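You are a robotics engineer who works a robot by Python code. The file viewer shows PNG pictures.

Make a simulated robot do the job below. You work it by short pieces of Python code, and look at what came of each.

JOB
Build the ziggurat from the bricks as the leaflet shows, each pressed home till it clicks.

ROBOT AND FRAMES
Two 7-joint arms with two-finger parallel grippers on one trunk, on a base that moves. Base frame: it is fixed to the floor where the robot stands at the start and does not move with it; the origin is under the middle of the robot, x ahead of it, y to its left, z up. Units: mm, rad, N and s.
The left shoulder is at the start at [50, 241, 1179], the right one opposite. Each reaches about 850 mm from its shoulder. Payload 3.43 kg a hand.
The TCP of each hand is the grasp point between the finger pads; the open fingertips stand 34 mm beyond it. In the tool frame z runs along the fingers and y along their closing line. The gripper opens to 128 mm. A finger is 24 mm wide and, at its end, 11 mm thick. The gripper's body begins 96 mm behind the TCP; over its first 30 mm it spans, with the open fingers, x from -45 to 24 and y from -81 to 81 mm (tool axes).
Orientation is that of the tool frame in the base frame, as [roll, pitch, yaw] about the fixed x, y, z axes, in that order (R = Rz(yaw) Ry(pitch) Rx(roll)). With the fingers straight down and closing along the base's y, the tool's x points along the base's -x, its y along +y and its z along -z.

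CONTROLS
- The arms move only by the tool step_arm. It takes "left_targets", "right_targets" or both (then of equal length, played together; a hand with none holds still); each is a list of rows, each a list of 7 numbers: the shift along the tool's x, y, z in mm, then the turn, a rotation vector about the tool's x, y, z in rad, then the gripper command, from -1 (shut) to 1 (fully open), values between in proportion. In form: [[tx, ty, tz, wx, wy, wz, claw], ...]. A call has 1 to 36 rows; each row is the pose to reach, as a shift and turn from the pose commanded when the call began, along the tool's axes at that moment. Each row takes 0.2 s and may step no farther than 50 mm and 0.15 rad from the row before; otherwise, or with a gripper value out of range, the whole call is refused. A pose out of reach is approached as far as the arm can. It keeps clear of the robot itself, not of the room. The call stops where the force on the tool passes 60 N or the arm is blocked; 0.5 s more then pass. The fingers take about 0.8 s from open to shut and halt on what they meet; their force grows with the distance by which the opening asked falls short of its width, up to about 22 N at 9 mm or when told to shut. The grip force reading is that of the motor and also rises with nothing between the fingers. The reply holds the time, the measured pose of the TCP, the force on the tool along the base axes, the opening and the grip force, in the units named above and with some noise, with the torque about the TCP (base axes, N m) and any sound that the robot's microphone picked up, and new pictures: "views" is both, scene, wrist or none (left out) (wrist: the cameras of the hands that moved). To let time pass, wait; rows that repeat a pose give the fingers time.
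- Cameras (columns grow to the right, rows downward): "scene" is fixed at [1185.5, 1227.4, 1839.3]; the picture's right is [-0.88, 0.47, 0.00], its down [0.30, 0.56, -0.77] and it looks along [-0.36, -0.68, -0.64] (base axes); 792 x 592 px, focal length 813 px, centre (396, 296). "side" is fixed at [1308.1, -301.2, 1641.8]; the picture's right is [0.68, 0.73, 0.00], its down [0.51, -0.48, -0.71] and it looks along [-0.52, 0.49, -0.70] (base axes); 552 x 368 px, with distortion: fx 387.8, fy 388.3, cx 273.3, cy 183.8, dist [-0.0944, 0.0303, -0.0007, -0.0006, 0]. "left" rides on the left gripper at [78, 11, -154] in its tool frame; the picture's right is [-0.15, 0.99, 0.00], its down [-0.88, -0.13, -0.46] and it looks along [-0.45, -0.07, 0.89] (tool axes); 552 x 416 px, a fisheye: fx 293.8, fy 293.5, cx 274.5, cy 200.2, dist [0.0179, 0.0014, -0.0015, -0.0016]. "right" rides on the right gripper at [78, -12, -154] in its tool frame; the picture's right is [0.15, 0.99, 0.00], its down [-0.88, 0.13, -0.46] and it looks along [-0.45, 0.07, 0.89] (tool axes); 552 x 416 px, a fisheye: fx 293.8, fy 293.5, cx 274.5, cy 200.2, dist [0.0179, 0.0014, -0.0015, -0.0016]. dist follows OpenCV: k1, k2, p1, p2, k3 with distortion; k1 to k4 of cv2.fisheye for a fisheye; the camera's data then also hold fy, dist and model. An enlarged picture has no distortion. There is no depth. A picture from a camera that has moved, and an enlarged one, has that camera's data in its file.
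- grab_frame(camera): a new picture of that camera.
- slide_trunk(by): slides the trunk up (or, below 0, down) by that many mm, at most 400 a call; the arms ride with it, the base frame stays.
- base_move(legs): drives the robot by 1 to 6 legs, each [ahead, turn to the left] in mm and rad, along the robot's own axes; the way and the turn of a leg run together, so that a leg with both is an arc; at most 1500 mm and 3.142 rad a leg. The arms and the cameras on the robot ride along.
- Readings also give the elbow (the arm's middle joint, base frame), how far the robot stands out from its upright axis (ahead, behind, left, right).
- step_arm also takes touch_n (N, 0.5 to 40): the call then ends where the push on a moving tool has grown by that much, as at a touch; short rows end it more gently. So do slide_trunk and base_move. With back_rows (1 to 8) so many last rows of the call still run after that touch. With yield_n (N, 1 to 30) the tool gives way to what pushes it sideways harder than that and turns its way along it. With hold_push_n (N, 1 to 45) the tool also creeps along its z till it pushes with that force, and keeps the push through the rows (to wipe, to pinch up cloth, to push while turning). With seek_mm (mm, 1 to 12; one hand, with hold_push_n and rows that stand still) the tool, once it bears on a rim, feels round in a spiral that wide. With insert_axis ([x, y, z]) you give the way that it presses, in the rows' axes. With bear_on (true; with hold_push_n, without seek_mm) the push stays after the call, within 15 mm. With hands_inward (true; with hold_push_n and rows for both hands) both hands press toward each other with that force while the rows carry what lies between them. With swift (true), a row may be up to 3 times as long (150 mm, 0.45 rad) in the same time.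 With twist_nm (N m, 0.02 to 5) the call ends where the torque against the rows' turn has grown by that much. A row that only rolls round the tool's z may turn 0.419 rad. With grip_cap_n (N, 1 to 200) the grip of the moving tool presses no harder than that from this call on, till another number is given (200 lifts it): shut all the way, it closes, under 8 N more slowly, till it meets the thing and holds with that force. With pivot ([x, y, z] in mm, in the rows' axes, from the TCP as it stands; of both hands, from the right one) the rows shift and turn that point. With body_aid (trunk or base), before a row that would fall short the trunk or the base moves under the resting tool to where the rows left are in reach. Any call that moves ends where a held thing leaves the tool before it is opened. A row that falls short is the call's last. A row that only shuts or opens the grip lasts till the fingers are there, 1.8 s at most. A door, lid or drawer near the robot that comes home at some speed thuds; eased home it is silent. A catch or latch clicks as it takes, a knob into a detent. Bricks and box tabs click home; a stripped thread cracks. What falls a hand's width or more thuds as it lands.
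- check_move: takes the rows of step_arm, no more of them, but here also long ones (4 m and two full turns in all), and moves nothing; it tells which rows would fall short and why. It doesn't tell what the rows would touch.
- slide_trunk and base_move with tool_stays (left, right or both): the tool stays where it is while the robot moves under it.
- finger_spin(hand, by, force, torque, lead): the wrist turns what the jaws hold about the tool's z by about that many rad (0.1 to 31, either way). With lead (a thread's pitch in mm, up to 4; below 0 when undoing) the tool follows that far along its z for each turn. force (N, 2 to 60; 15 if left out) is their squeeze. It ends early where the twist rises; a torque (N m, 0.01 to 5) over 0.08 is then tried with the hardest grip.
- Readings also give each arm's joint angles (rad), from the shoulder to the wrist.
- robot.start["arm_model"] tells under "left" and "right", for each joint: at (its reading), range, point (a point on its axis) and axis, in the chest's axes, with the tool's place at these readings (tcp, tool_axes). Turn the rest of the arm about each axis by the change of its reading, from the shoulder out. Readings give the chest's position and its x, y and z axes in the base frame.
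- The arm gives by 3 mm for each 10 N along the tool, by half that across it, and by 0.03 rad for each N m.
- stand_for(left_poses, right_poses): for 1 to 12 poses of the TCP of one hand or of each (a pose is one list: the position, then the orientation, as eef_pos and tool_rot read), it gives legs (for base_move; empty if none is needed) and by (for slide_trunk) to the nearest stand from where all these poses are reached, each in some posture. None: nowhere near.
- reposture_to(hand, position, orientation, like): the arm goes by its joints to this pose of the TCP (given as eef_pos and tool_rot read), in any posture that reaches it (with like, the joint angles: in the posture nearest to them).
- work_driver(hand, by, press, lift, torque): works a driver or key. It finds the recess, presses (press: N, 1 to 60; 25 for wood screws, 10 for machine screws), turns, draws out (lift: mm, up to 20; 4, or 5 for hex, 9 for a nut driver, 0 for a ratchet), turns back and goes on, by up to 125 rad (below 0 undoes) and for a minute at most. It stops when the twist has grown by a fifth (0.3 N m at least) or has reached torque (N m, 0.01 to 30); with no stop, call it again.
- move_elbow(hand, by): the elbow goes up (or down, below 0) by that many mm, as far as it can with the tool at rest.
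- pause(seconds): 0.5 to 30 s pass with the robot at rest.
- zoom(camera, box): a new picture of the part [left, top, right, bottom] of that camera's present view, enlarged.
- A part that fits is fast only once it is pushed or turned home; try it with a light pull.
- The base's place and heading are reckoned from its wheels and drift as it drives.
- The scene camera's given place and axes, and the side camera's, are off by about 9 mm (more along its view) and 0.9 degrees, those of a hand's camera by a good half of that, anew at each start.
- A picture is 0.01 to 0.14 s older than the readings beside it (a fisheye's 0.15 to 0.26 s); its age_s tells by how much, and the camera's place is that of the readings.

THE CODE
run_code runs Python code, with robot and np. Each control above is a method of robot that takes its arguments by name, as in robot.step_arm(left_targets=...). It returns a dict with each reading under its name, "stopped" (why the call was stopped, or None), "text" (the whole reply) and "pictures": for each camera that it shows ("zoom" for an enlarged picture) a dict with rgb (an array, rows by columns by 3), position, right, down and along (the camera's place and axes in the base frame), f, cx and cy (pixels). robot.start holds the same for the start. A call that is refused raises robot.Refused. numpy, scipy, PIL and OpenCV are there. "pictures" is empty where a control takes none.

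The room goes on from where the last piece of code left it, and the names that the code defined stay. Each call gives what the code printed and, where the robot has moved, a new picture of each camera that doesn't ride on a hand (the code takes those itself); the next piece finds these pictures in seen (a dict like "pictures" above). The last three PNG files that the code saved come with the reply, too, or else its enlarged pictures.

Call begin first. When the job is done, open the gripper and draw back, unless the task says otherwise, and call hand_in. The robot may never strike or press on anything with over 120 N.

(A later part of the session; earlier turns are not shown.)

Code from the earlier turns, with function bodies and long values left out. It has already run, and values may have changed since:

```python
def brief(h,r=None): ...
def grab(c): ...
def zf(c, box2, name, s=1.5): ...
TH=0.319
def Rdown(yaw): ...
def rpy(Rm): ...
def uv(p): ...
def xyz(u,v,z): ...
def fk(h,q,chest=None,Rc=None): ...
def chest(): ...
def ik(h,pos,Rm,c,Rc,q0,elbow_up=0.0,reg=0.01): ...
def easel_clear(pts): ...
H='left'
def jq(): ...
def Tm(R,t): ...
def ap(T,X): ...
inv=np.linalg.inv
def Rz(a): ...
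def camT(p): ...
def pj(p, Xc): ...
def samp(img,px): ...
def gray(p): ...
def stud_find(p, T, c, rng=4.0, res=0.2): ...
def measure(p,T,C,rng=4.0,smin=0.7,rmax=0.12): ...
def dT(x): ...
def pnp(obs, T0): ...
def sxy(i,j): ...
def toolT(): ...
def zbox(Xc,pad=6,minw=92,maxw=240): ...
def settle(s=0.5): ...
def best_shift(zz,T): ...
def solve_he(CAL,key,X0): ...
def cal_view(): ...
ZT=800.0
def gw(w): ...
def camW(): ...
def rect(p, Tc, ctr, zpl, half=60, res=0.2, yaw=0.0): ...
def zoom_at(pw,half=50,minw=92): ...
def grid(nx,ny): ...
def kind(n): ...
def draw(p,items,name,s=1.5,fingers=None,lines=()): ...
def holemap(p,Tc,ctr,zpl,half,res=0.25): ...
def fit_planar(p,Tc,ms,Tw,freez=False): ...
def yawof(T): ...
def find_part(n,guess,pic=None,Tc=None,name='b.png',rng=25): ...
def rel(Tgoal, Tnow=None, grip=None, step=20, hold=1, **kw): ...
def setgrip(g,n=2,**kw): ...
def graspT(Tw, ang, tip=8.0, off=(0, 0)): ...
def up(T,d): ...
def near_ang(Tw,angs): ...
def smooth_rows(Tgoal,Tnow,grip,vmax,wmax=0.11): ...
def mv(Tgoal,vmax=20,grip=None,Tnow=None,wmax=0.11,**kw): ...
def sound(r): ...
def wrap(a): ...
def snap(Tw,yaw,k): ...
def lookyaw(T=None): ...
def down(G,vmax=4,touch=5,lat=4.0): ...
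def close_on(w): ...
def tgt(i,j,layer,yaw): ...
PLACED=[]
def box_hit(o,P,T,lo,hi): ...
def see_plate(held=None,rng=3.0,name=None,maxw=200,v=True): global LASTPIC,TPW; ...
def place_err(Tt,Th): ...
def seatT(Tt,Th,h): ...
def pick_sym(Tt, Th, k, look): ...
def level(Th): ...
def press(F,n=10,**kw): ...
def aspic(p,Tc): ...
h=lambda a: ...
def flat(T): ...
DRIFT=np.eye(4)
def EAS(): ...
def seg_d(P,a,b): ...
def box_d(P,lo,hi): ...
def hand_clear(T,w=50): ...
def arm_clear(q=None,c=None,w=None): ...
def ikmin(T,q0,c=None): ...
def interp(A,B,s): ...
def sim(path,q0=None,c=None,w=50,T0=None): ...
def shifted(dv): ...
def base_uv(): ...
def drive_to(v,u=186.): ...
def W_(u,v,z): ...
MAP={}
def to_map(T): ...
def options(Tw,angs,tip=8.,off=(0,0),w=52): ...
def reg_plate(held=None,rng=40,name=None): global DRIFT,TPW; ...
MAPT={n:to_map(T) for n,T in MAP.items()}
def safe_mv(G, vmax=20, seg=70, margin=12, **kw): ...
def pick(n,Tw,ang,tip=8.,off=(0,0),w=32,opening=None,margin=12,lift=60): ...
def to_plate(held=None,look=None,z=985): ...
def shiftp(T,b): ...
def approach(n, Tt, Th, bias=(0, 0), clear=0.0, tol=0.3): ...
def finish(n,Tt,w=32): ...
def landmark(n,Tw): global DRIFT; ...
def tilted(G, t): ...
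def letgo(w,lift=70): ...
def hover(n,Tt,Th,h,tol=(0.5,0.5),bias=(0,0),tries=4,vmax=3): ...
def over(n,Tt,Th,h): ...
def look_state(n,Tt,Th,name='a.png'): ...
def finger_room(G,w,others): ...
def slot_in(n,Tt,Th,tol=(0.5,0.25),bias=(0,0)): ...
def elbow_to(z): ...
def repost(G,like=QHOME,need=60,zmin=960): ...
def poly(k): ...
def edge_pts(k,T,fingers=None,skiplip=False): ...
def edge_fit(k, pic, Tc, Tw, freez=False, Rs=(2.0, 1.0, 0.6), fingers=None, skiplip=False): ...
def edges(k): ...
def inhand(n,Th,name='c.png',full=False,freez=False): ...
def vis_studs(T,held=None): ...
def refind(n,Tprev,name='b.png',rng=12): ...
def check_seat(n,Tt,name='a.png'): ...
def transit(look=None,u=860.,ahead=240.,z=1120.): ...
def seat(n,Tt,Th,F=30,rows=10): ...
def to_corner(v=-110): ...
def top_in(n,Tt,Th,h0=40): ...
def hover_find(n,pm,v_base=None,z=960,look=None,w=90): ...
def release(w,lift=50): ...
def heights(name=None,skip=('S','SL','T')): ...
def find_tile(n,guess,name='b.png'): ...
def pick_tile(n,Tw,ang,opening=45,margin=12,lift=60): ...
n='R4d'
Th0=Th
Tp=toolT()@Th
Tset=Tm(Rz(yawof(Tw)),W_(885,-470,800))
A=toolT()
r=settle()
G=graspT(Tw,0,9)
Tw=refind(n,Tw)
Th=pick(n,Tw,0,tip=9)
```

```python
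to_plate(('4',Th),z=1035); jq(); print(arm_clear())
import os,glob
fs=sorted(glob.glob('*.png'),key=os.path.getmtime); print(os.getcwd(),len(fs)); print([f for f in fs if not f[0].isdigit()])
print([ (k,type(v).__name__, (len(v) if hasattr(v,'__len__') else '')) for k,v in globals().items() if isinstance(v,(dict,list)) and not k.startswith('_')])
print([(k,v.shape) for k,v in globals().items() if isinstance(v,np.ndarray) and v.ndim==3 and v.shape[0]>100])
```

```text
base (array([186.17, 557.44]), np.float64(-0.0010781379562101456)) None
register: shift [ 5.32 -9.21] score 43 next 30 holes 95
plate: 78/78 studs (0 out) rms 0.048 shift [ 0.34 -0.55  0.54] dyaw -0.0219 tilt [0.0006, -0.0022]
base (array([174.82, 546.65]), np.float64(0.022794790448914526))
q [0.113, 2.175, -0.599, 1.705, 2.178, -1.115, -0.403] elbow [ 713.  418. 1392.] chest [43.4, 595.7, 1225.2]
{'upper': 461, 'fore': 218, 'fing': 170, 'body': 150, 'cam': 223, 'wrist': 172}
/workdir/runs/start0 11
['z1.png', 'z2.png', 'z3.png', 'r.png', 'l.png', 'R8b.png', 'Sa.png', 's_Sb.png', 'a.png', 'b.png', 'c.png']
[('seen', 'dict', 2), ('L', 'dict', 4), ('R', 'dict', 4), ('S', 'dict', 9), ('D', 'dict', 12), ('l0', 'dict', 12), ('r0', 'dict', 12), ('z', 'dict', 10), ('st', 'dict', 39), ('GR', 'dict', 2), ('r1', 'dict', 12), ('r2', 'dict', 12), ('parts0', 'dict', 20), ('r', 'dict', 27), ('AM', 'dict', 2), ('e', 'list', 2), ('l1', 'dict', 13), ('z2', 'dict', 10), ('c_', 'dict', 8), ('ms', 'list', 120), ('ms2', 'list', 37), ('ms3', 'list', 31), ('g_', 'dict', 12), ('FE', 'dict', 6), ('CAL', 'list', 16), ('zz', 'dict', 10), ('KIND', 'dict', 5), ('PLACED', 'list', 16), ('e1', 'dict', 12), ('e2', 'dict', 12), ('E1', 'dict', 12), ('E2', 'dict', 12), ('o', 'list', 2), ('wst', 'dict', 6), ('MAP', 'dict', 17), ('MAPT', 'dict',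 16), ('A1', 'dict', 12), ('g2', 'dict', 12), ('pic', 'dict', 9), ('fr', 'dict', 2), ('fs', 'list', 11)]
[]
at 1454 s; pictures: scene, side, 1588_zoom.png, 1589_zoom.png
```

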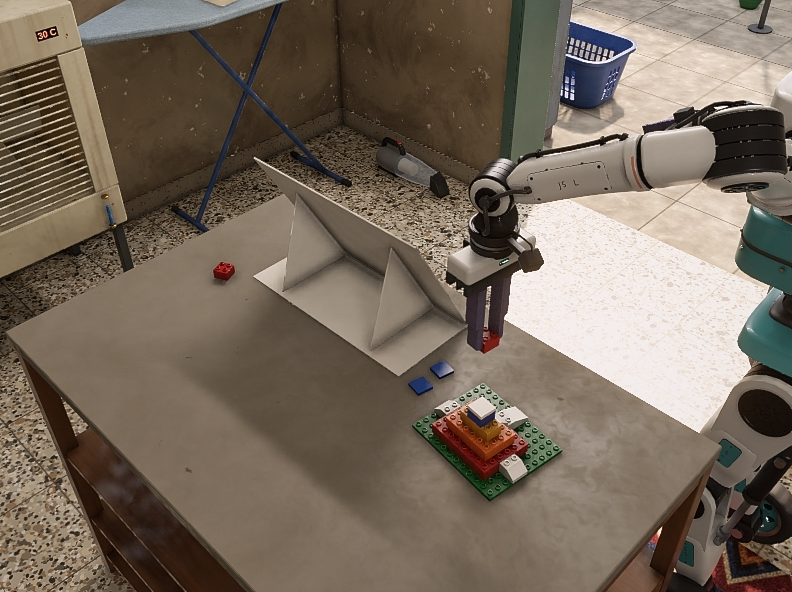

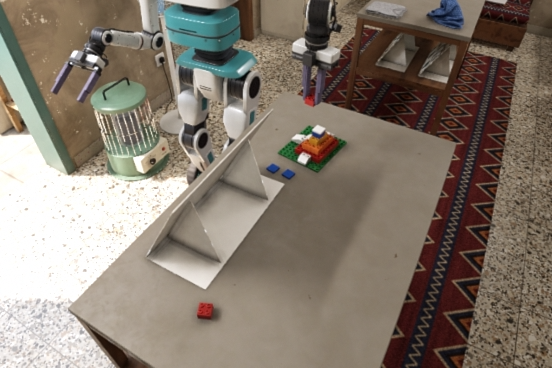

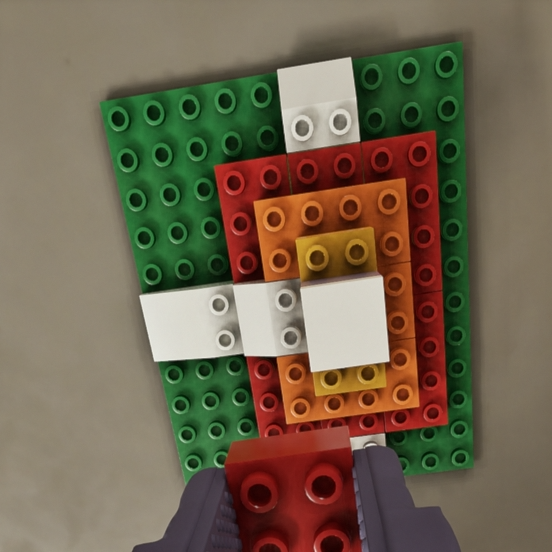

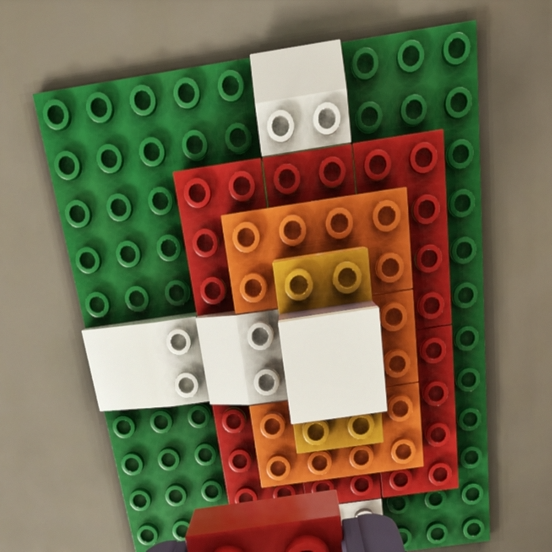

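View /workdir/runs/start0/z1.png

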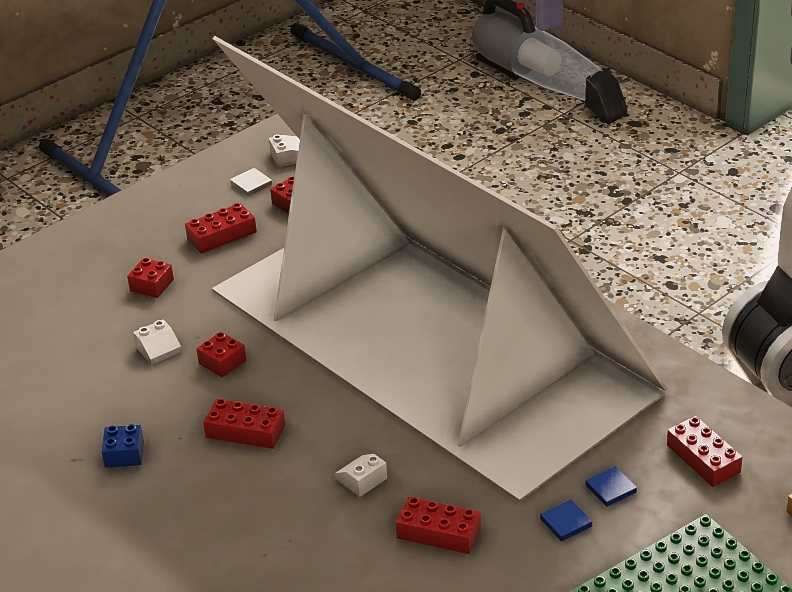

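View /workdir/runs/start0/z2.png

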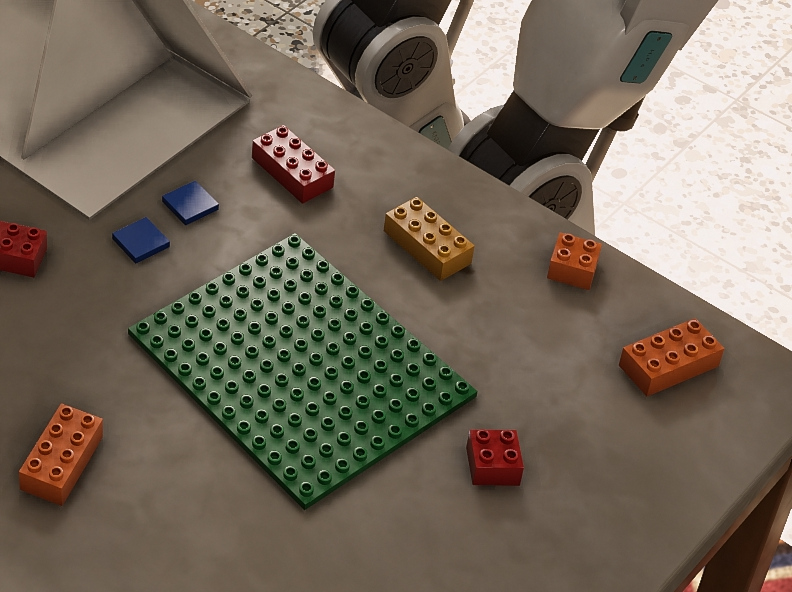

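View /workdir/runs/start0/z3.png

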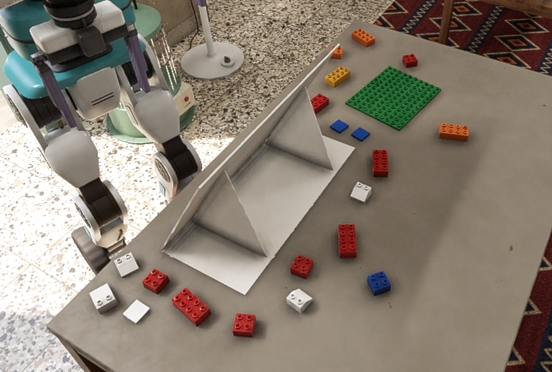

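```python
from PIL import Image, ImageDraw
names=[k for k,v in globals().items() if isinstance(v,dict) and 'rgb' in v]
print(names)
Wd=6; rows=(len(names)+Wd-1)//Wd
sheet=Image.new('RGB',(Wd*260,rows*210),'white'); d=ImageDraw.Draw(sheet)
for i,k in enumerate(names):
    im=Image.fromarray(np.asarray(globals()[k]['rgb']).astype('uint8')); im.thumbnail((256,195)); sheet.paste(im,((i%Wd)*260,(i//Wd)*210+12)); d.text(((i%Wd)*260+2,(i//Wd)*210),k,fill='black')
sheet.save('sheet.png')
print(os.listdir('.'), os.listdir('..'))
```

```text
['S', 'D', 'l0', 'r0', 'z', 'r1', 'r2', 'l1', 'z2', 'g_', 'zz', 'e1', 'e2', 'E1', 'E2', 'A1', 'g2', 'pic']
['now.json', '.link', 'r.png', '.new', 'a.png', 'Sa.png', '.mark', 'R8b.png', 'c.png', 'sheet.png', '.shown', 'z3.png', 'z1.png', 'l.png', 'printed.txt', 's_Sb.png', 'pics', 'z2.png', 'b.png'] ['start0']
at 1454 s; pictures: sheet.png
```

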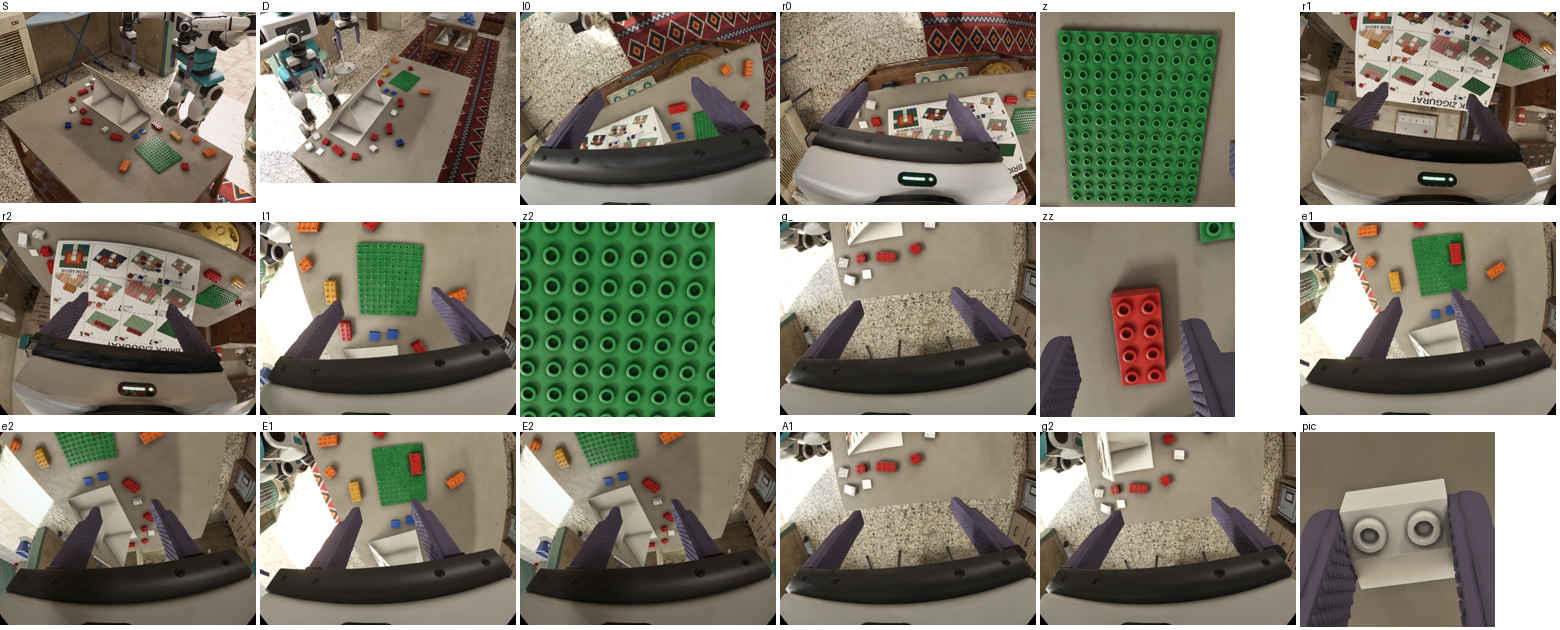

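```python
fs=sorted(glob.glob('pics/*zoom*.png'),key=lambda f:int(os.path.basename(f).split('_')[0])); print(len(fs),fs[:30])
fs=fs[:30]; Wd=6; rows=(len(fs)+Wd-1)//Wd
if fs:
    sheet=Image.new('RGB',(Wd*260,rows*210),'white'); d=ImageDraw.Draw(sheet)
    for i,k in enumerate(fs):
        im=Image.open(k).convert('RGB'); im.thumbnail((256,195)); sheet.paste(im,((i%Wd)*260,(i//Wd)*210+12)); d.text(((i%Wd)*260+2,(i//Wd)*210),k,fill='black')
    sheet.save('sheet.png')
```

```text
436 ['pics/004_zoom.png', 'pics/005_zoom.png', 'pics/006_zoom.png', 'pics/012_zoom.png', 'pics/013_zoom.png', 'pics/014_zoom.png', 'pics/015_zoom.png', 'pics/016_zoom.png', 'pics/017_zoom.png', 'pics/018_zoom.png', 'pics/022_zoom.png', 'pics/023_zoom.png', 'pics/024_zoom.png', 'pics/025_zoom.png', 'pics/026_zoom.png', 'pics/027_zoom.png', 'pics/028_zoom.png', 'pics/052_zoom.png', 'pics/053_zoom.png', 'pics/072_zoom.png', 'pics/076_zoom.png', 'pics/080_zoom.png', 'pics/084_zoom.png', 'pics/088_zoom.png', 'pics/092_zoom.png', 'pics/097_zoom.png', 'pics/101_zoom.png', 'pics/105_zoom.png', 'pics/109_zoom.png', 'pics/113_zoom.png']
at 1454 s; pictures: sheet.png
```

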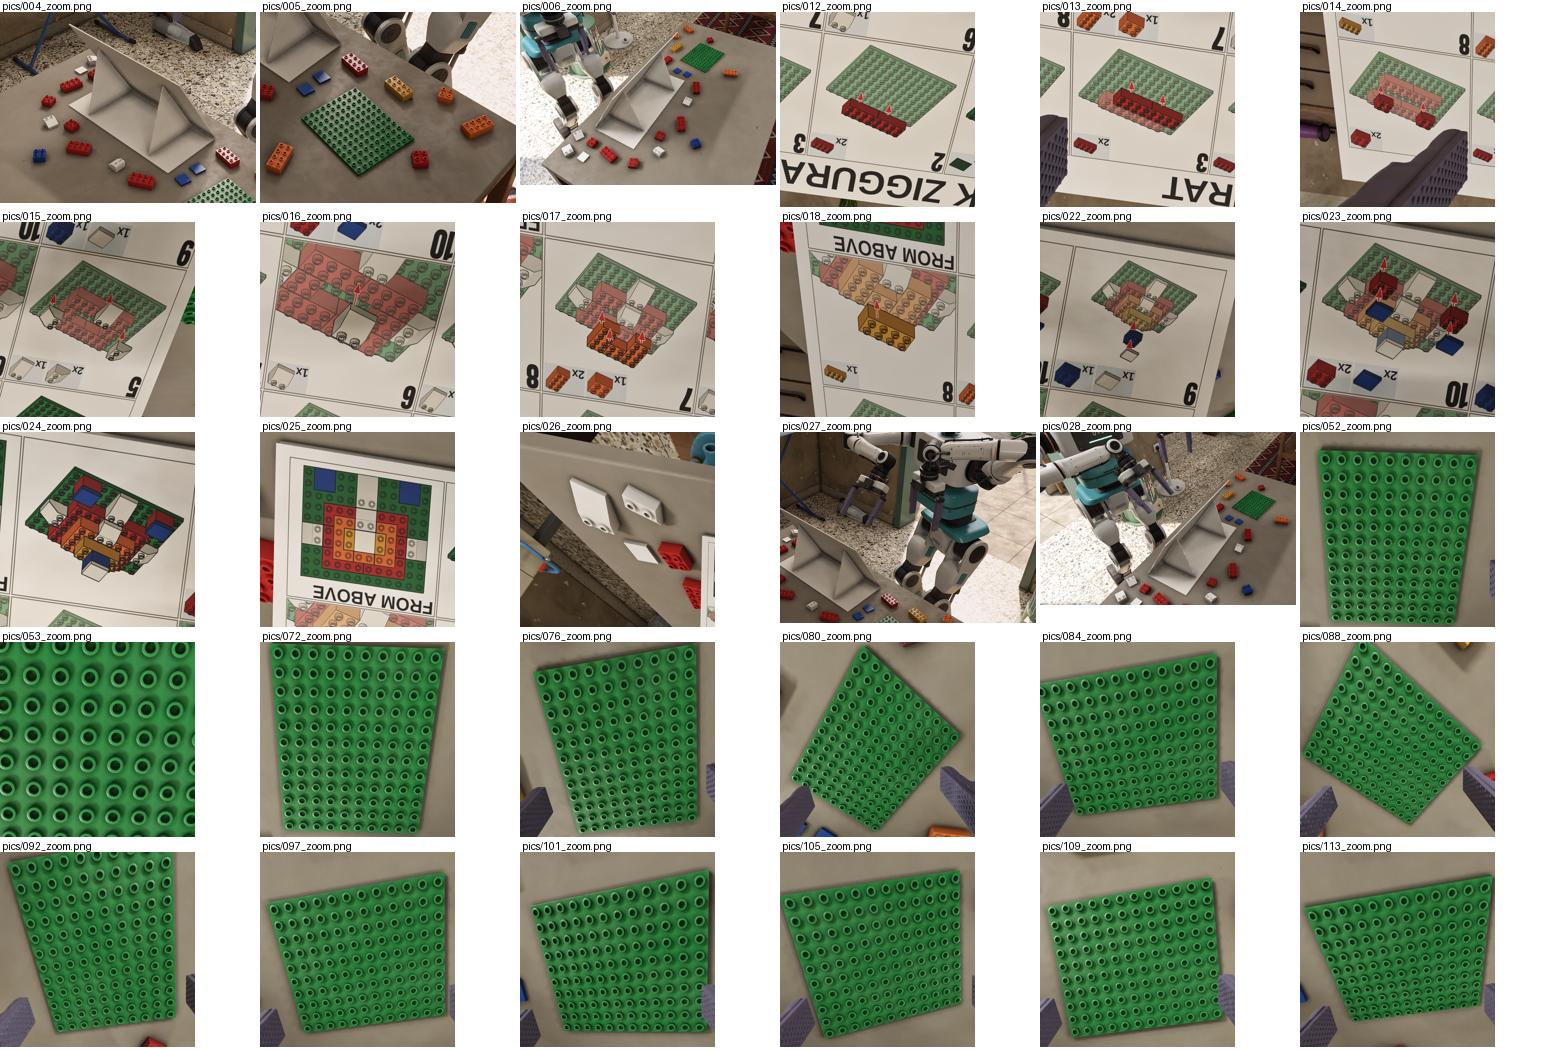

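```python
for s,o in (('025','a.png'),('023','b.png'),('024','c.png')):
    Image.open(f'pics/{s}_zoom.png').convert('RGB').rotate(180).resize((900,900),Image.LANCZOS).save(o)
print([(a,b,np.round(c[:3,3],1).tolist()) for a,b,c in PLACED])
for ij in ((1.5,8.5),(9.5,8.5)):
    for lk in (np.pi/2,-np.pi/2,0):
        Tt=pick_sym(tgt(*ij,0,0),Th,'4',lk); G=seatT(Tt,Th,0)
        print(ij,round(lk,2),uv(inv(DRIFT)[:3,:3]@G[:3,3]+inv(DRIFT)[:3,3]).round(),*sim([Tm(G[:3,:3],[*G[:2,3],1035]),G],w=45))
```

```text
[('R8a', '8', [-32.0, 48.0, 0.0]), ('R8b', '8', [32.0, 48.0, 0.0]), ('R8c', '8', [-32.0, -16.0, 0.0]), ('R8d', '8', [32.0, -16.0, 0.0]), ('R4a', '4', [-48.0, 16.0, 0.0]), ('R4b', '4', [48.0, 16.0, 0.0]), ('Sa', 'S', [80.0, 16.0, 0.0]), ('Sb', 'S', [-80.0, 16.0, 0.0]), ('SL', 'SL', [0.0, -56.0, 0.0]), ('Sc', 'S', [0.0, -16.0, 19.2]), ('O4', '4', [0.0, 32.0, 19.2]), ('O8a', '8', [-32.0, 16.0, 19.2]), ('O8b', '8', [32.0, 16.0, 19.2]), ('Y8', '8', [0.0, 16.0, 38.4]), ('B4', '4', [0.0, 16.0, 57.6]), ('TW', 'T', [0.0, 16.0, 76.8])]
(1.5, 8.5) 1.57 [719. 348. 849.] [-0.32  2.13 -0.85  1.99  2.   -0.33  1.32] 0.1 {'upper': 414, 'fore': 221, 'fing': 177, 'body': 154, 'cam': 231, 'wrist': 181} [ 711.  352. 1366.]
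(1.5, 8.5) -1.57 [719. 349. 849.] [ 0.48  1.93 -1.31  1.99  1.59 -0.73 -1.64] 0.0 {'upper': 453, 'fore': 222, 'fing': 180, 'body': 150, 'cam': 231, 'wrist': 181} [ 755.  444. 1309.]
(1.5, 8.5) 0 [718. 349. 849.] [ 0.07  2.   -1.04  1.99  1.71 -0.55 -0.09] 0.0 {'upper': 439, 'fore': 221, 'fing': 200, 'body': 178, 'cam': 250, 'wrist': 195} [ 740.  406. 1339.]
(9.5, 8.5) 1.57 [699. 222. 849.] [-0.8   2.31 -0.33  1.75  2.46 -0.41  1.19] 0.0 {'upper': 336, 'fore': 96, 'fing': 107, 'body': 60, 'cam': 138, 'wrist': 89} [ 657.  260. 1353.]
(9.5, 8.5) -1.57 [699. 223. 849.] [-0.1   1.55 -0.34  1.75  1.47 -1.15 -1.54] 0.1 {'upper': 379, 'fore': 97, 'fing': 108, 'body': 63, 'cam': 103, 'wrist': 90} [ 758.  387. 1211.]
(9.5, 8.5) 0 [698. 222. 849.] [-0.65  1.97 -0.15  1.75  1.84 -0.72 -0.01] 0.1 {'upper': 360, 'fore': 97, 'fing': 132, 'body': 99, 'cam': 165, 'wrist': 90} [ 724.  324. 1306.]
at 1454 s; pictures: a.png, b.png, c.png
```

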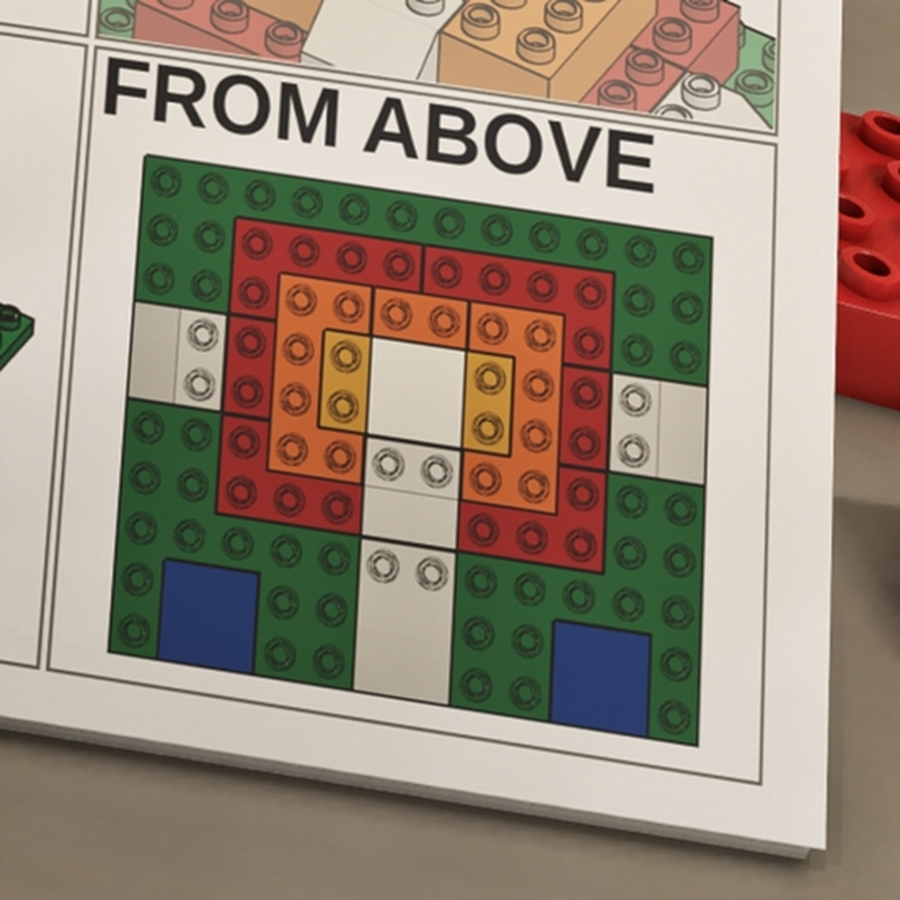

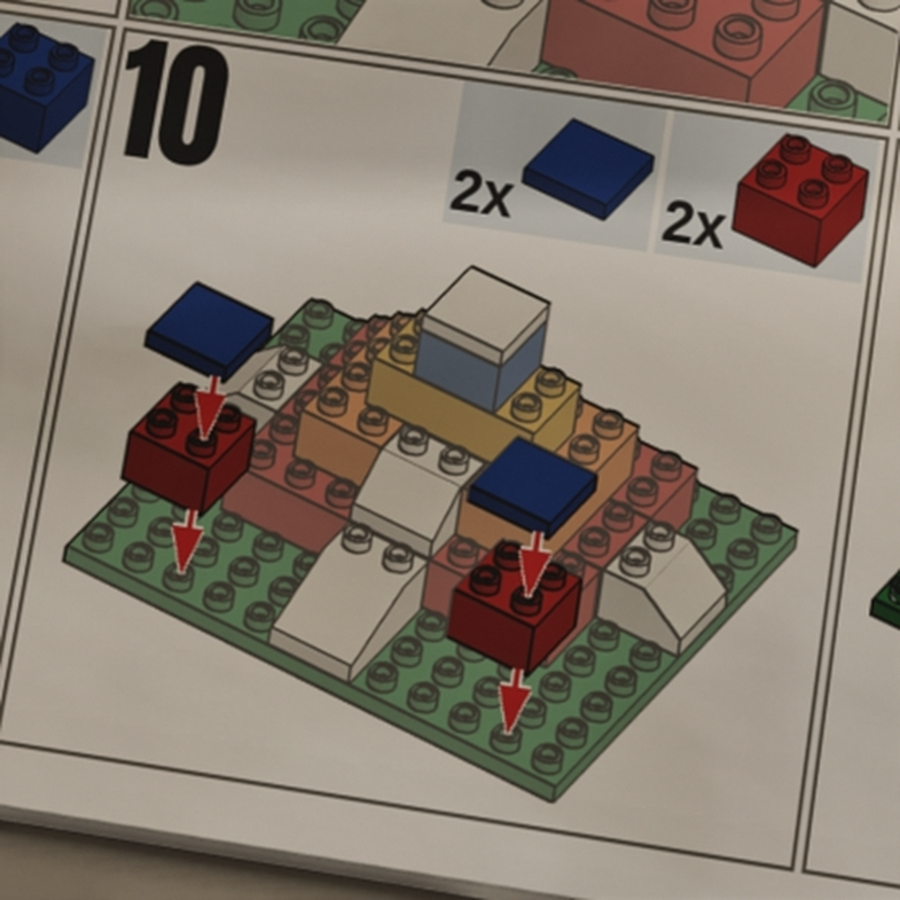

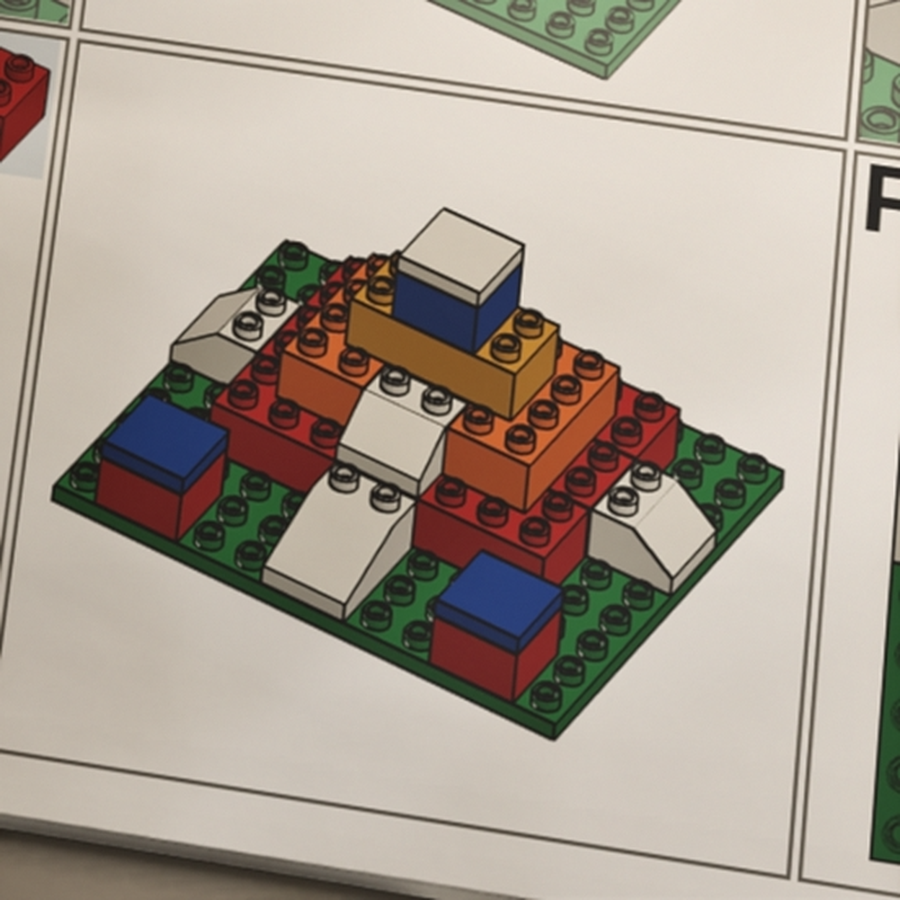

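```python
Tt=pick_sym(tgt(1.5,8.5,0,0),Th,'4',-np.pi/2)
Th,E=slot_in(n,Tt,Th,tol=(0.6,0.6))
```

```text
inhand 4 studs pos [ 0.19  0.56 42.03] yaw 3.1391 rms 0.055 | 6dof pos [-0.83  0.84 42.78] tilt [0.0296, -0.0151] rms 0.013
part vs seat: xyz [ 0.28  0.49 27.77] yaw -0.0016 tilt [0.0024, -0.0018]
part vs seat: xyz [-0.58 -0.01 21.4 ] yaw -0.0016 tilt [-0.0042, 0.0031]
inhand 4 studs pos [ 0.23  0.61 41.82] yaw 3.1396 rms 0.057 | 6dof pos [-0.86  0.86 42.64] tilt [0.0314, -0.0137] rms 0.013
part vs seat: xyz [ 0.37 -0.35  8.94] yaw -0.0024 tilt [0.0018, -0.0021]
F [0.21, -0.1, -0.48]
   >> stopped in row 12 (left hand): the force on the tool changed by as much as was asked; the commanded pose now lies on the row's line, as far along as the tool got
left t 1474.2 pos [603.8, 461.2, 851.8] rot [3.141, -0.003, -0.042] F [-0.1, -0.7, 0.5] w 30.6 gf 22.0 stopped: stopped in row 12 (left hand): the force on the tool changed by as much as was asked; the commanded pose now lies on the row's line, as far along as the tool got
inhand 4 studs pos [ 0.28  0.62 41.71] yaw 3.1391 rms 0.052 | 6dof pos [-0.69  0.88 42.43] tilt [0.028, -0.014] rms 0.013
part vs seat: xyz [0.03 0.17 3.24] yaw 0.0018 tilt [0.0014, -0.0019]
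F [0.1, 0.1, 0.22]
q [0.489, 1.946, -1.306, 1.998, 1.593, -0.73, -1.656] elbow [ 753.  450. 1309.] chest [41.6, 595.4, 1223.2]
at 1475 s; pictures: scene, side, a.png, c.png
```

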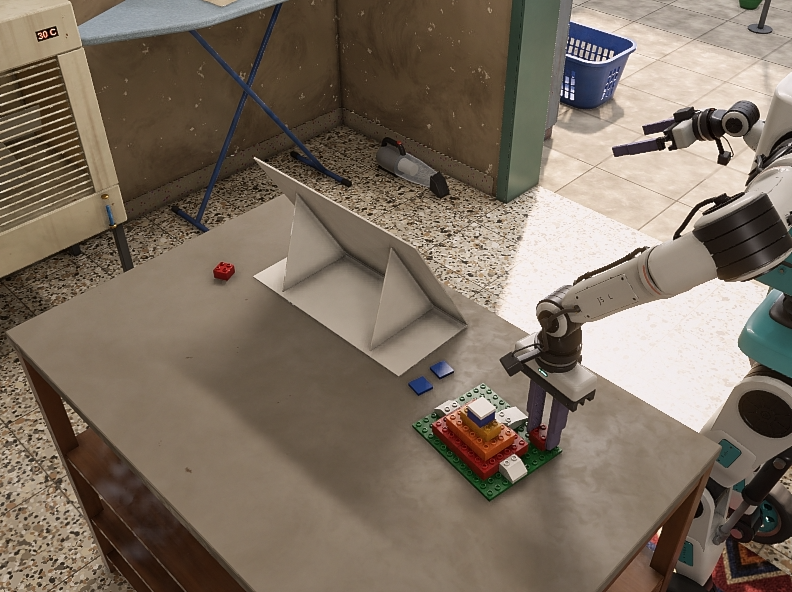

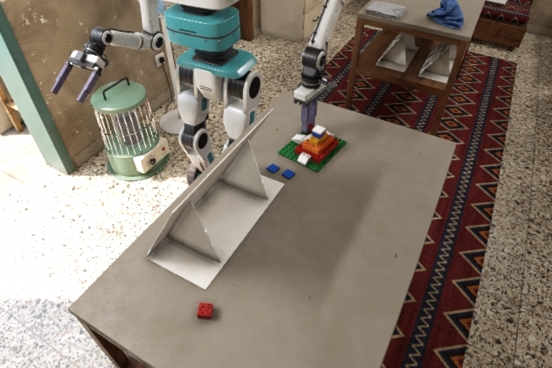

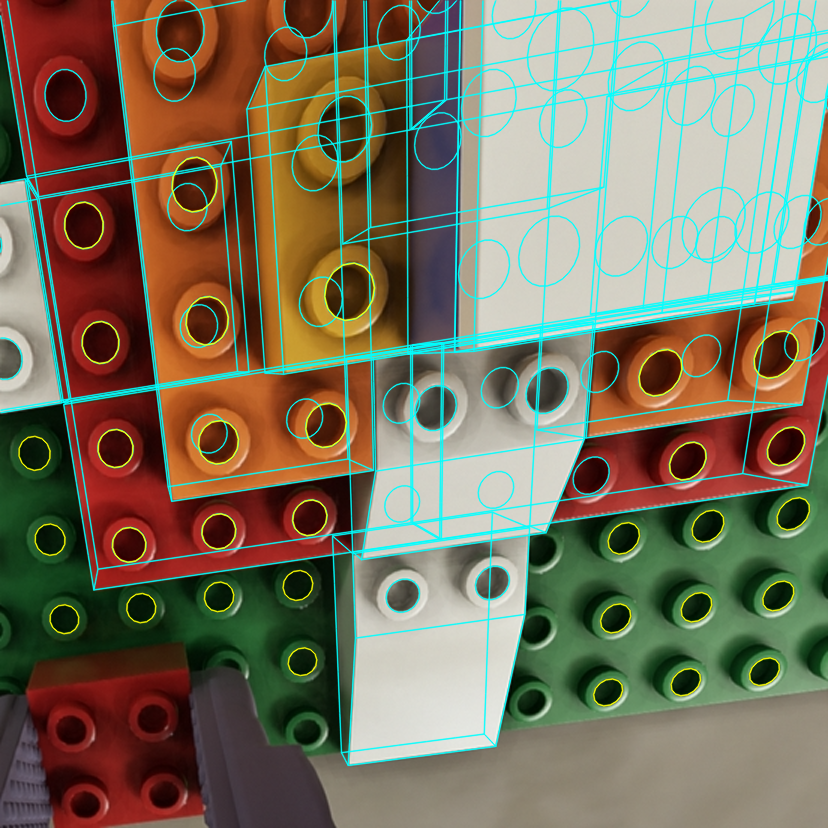

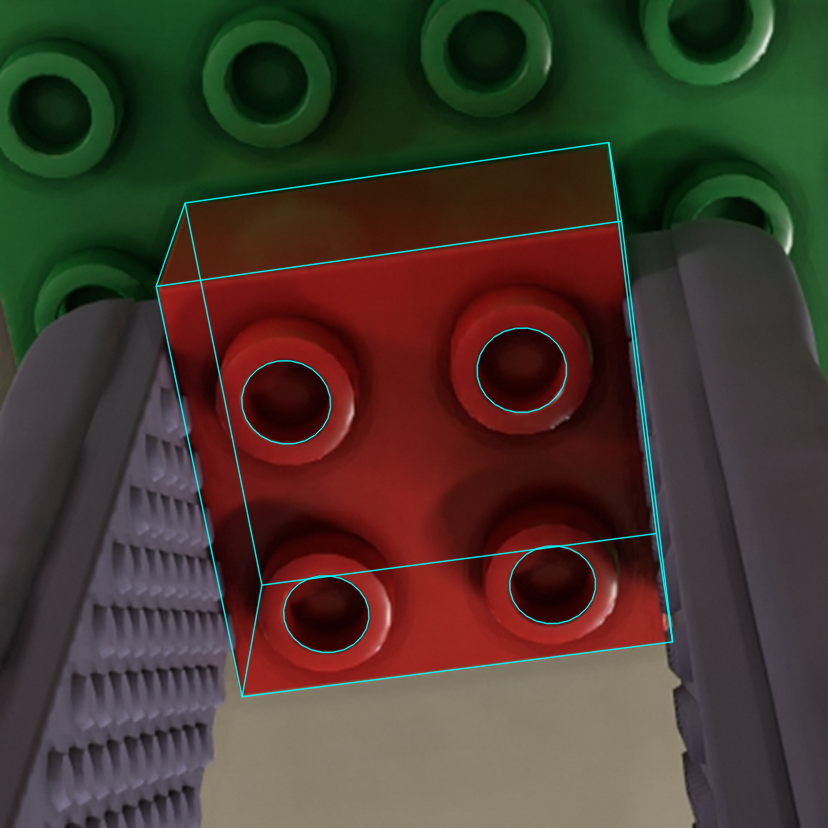

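```python
ok,Th,E=seat(n,Tt,Th,F=22); print(ok)
if not ok and E[2,3]>1.2:
    ok,Th,E=seat(n,Tt,Th,F=27); print(ok)
if ok and E[2,3]<1.0: finish(n,Tt); jq()
```

```text
>> heard: click
left t 1476.9 pos [605.0, 461.1, 847.9] rot [3.14, -0.004, -0.044] F [-1.3, 3.0, 21.2] w 30.6 gf 21.9 stopped: None
mean [-0.98, 2.49, 18.27] tq [0.09, 0.1, 0.02]
inhand 4 studs pos [ 0.34  0.61 41.58] yaw 3.1394 rms 0.060 | 6dof pos [-0.81  0.91 42.44] tilt [0.0331, -0.0164] rms 0.011
part vs seat: xyz [-0.09  0.18  0.12] yaw 0.0014 tilt [0.0039, -0.0009]
True
unloaded 3 [-0.01, -0.31, -0.4]
left t 1483.7 pos [604.2, 460.8, 850.5] rot [-3.142, -0.002, -0.044] F [0.5, -0.2, 0.0] w 40.8 gf 0.1 stopped: None
plate: 49/52 studs (0 out) rms 0.041 shift [ 0.35 -2.12  0.57] dyaw 0.0001 tilt [0.0014, -0.0005]
seat R4d 4 studs: offset [ 0.05  0.11 -0.12] yaw -0.0023 rms 0.005 stud heights [-0.16  0.11 -0.1   0.08]
q [0.527, 2.058, -1.244, 2.056, 1.698, -0.815, -1.723] elbow [ 743.  468. 1338.] chest [41.3, 596.0, 1223.3]
at 1489 s; pictures: scene, side, c.png, a.png
```

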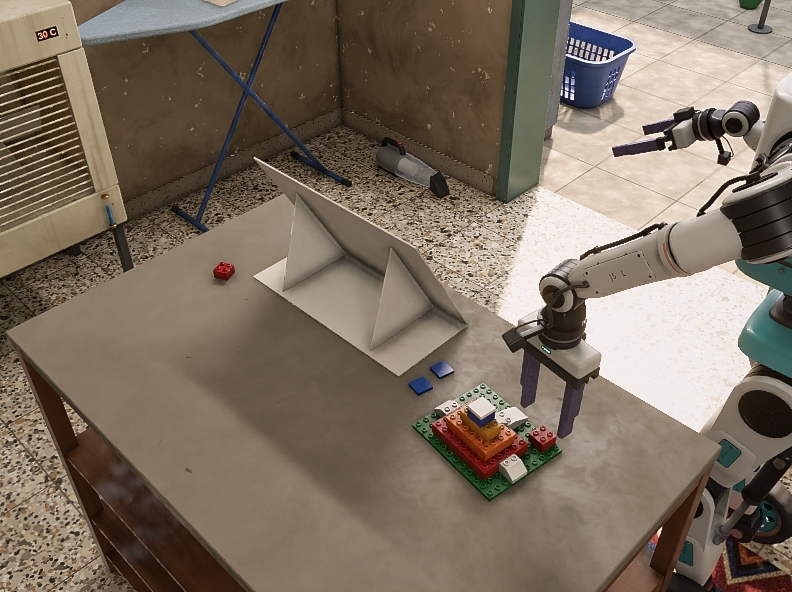

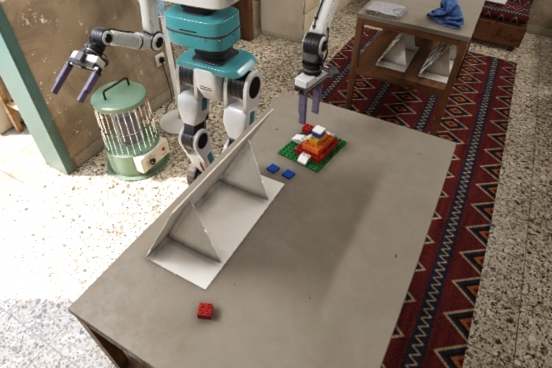

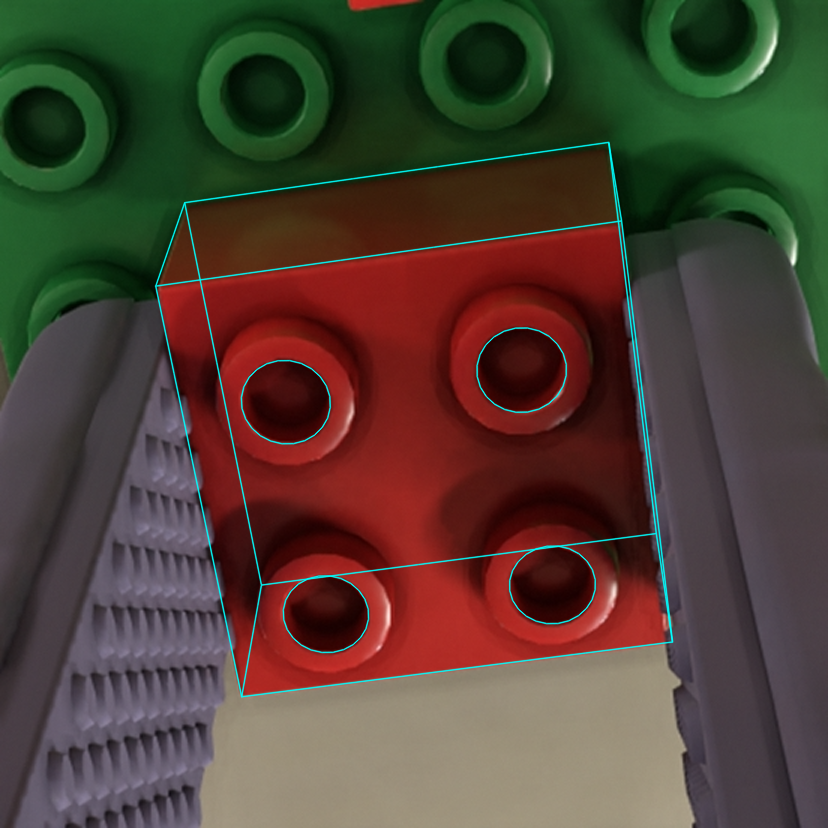

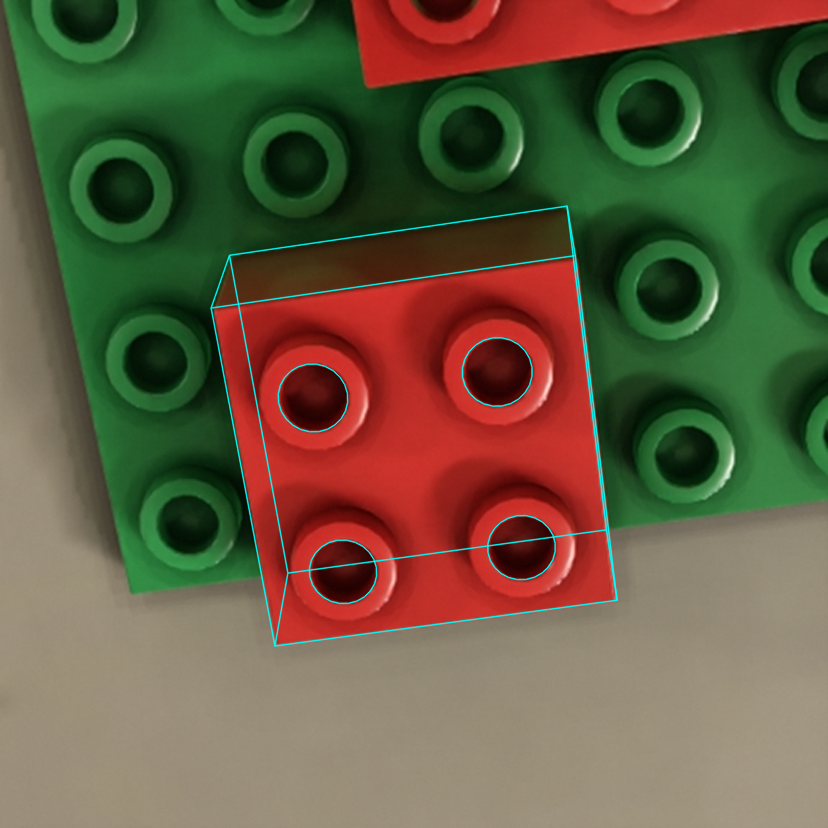

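```python
transit(); setgrip(gw(100),4); drive_to(-200); settle(); jq(); print(arm_clear())
n='R4c'
MAP[n]=find_part(n,(DRIFT@MAPT[n])[:3,3]); landmark(n,MAP[n]); Tw=MAP[n]
safe_mv(Tm(Rdown(TH-np.pi/2+yawof(DRIFT)),W_(830,-450,1100)),25); settle(); jq()
options(Tw,[0,np.pi/2,np.pi,-np.pi/2],9,w=50)
```

```text
q [0.115, 2.044, -0.38, 1.206, 2.096, -1.527, -0.691] elbow [ 727.  409. 1361.] chest [41.4, 596.8, 1223.2]
base (array([ 195.89, -202.22]), np.float64(0.013794790448914185)) None
q [0.117, 2.044, -0.379, 1.208, 2.096, -1.529, -0.7] elbow [ 595. -338. 1358.] chest [147.8, -149.4, 1223.9]
{'upper': 198, 'fore': 235, 'fing': 154, 'body': 198, 'cam': 242, 'wrist': 253}
R4c studs 4 / 4 pos [ 770.32 -281.61  800.  ] uv [ 643.14 -508.99] yaw 2.0713 rms 0.021 | free z 799.0 0.009
drift by R4c [ 0.49 -7.4 ]
q [0.428, 2.175, -0.721, 1.571, 2.128, -1.388, -0.408] elbow [ 589. -274. 1380.] chest [147.8, -149.4, 1223.9]
ang 0.00 look 1.75 [ 1.41  1.92 -1.94  1.76  1.53 -1.04 -2.93] 1.4 {'upper': 75, 'fore': 17, 'fing': 61, 'body': 28, 'cam': 94, 'wrist': 29} [ 630. -250. 1231.]
ang 1.57 look -2.96 [ 0.7   1.89 -1.47  1.76  1.72 -0.81 -1.38] 0.0 {'upper': 143, 'fore': 23, 'fing': 48, 'body': 1, 'cam': 92, 'wrist': 29} [ 626. -290. 1285.]
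ang 3.14 look -1.39 [ 0.36  1.91 -1.24  1.76  1.84 -0.69  0.16] 0.0 {'upper': 160, 'fore': 26, 'fing': 61, 'body': 46, 'cam': 19, 'wrist': 29} [ 619. -314. 1306.]
ang -1.57 look 0.18 [-0.11  2.   -0.98  1.76  2.12 -0.51  1.59] 0.2 {'upper': 182, 'fore': 28, 'fing': 48, 'body': 18, 'cam': 32, 'wrist': 29} [ 601. -358. 1336.]
at 1506 s; pictures: scene, side, b.png
```

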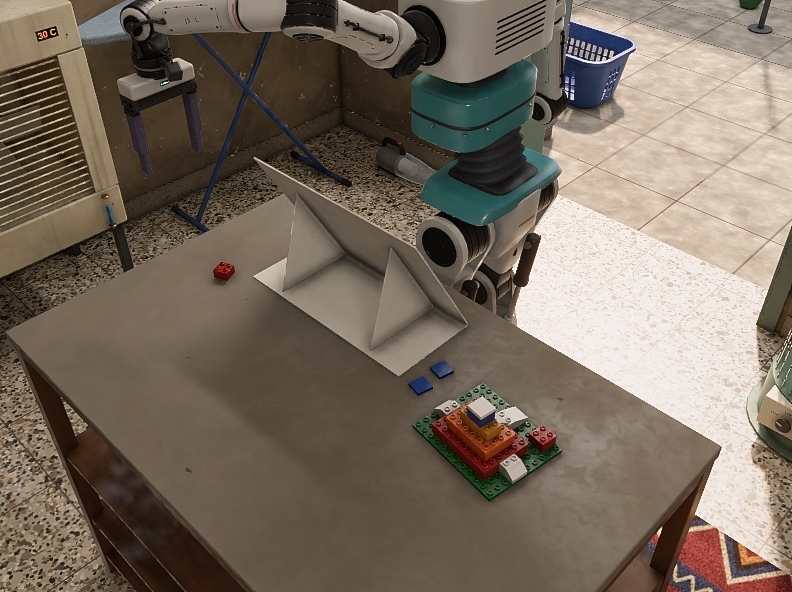

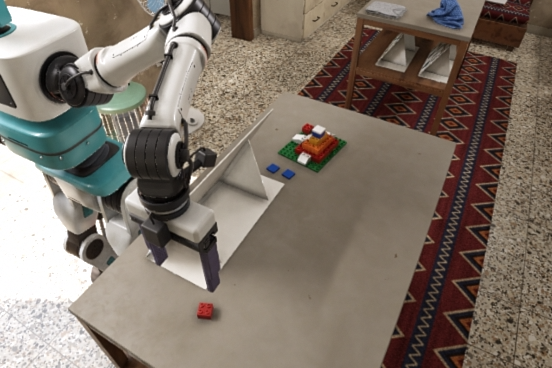

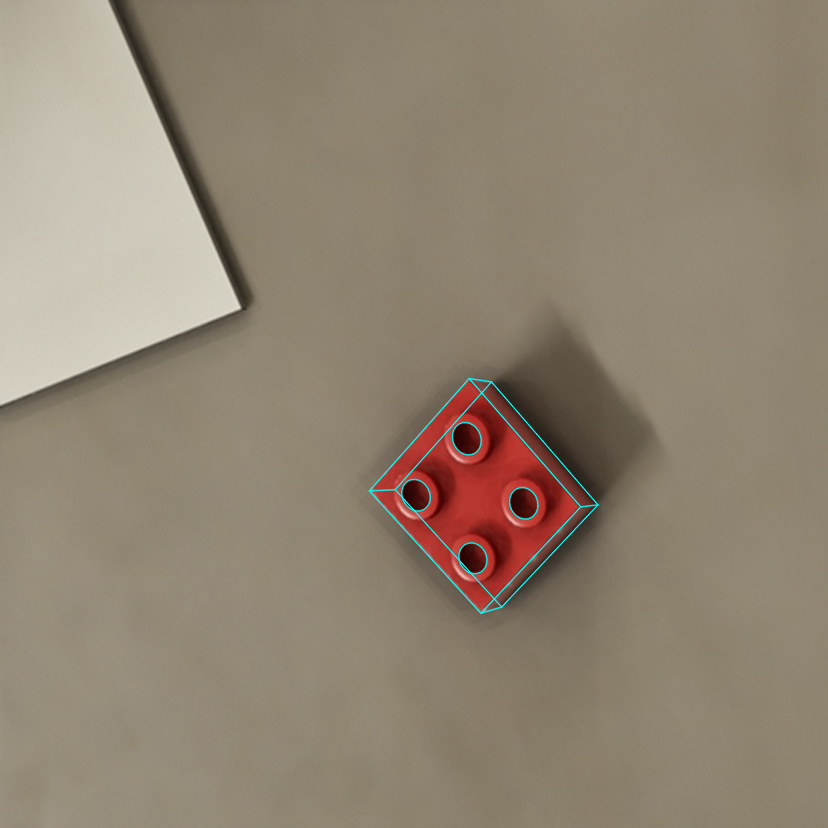

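```python
c0=chest(); a_=TH+yawof(DRIFT); vdir=np.array([-np.sin(a_),np.cos(a_),0]); udir=np.array([np.cos(a_),np.sin(a_),0])
for dv in (0,-70,-130):
    c=(np.array(c0[0])+vdir*dv,*c0[1:])
    for t in (0,-0.25):
        G=tilted(graspT(Tw,np.pi,9),t); P=up(G,45); P[:3,3]+=udir*50-vdir*40; P0=P.copy(); P0[2,3]=1080
        print(dv,t,*sim([P0,P,up(G,30),G],c=c,w=50))
g=grab('left'); 
```

```text
0 0 [ 0.24  1.93 -1.17  1.76  1.9  -0.65  0.14] 0.0 {'upper': 156, 'fore': 26, 'fing': 92, 'body': 49, 'cam': 19, 'wrist': 29} [ 616. -324. 1314.]
0 -0.25 [-0.18  1.81 -0.67  1.52  1.99 -1.02  0.07] 0.2 {'upper': 109, 'fore': 56, 'fing': 114, 'body': 97, 'cam': 40, 'wrist': 78} [ 615. -364. 1281.]
-70 0 [ 0.47  2.03 -1.51  1.85  1.89 -0.55  0.02] 0.0 {'upper': 175, 'fore': 28, 'fing': 92, 'body': 49, 'cam': 19, 'wrist': 29} [ 599. -351. 1331.]
-70 -0.25 [ 0.2   1.9  -1.18  1.66  2.01 -0.88 -0.01] 0.1 {'upper': 151, 'fore': 65, 'fing': 120, 'body': 97, 'cam': 40, 'wrist': 78} [ 603. -397. 1308.]
-130 0 [ 0.66  2.13 -1.77  1.89  1.88 -0.51 -0.11] 0.0 {'upper': 184, 'fore': 28, 'fing': 92, 'body': 49, 'cam': 19, 'wrist': 29} [ 581. -368. 1337.]
-130 -0.25 [ 0.4   1.98 -1.48  1.74  1.99 -0.79 -0.09] 0.0 {'upper': 168, 'fore': 71, 'fing': 120, 'body': 97, 'cam': 40, 'wrist': 78} [ 589. -425. 1323.]
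at 1506 s; pictures: none, as the robot has not moved
```

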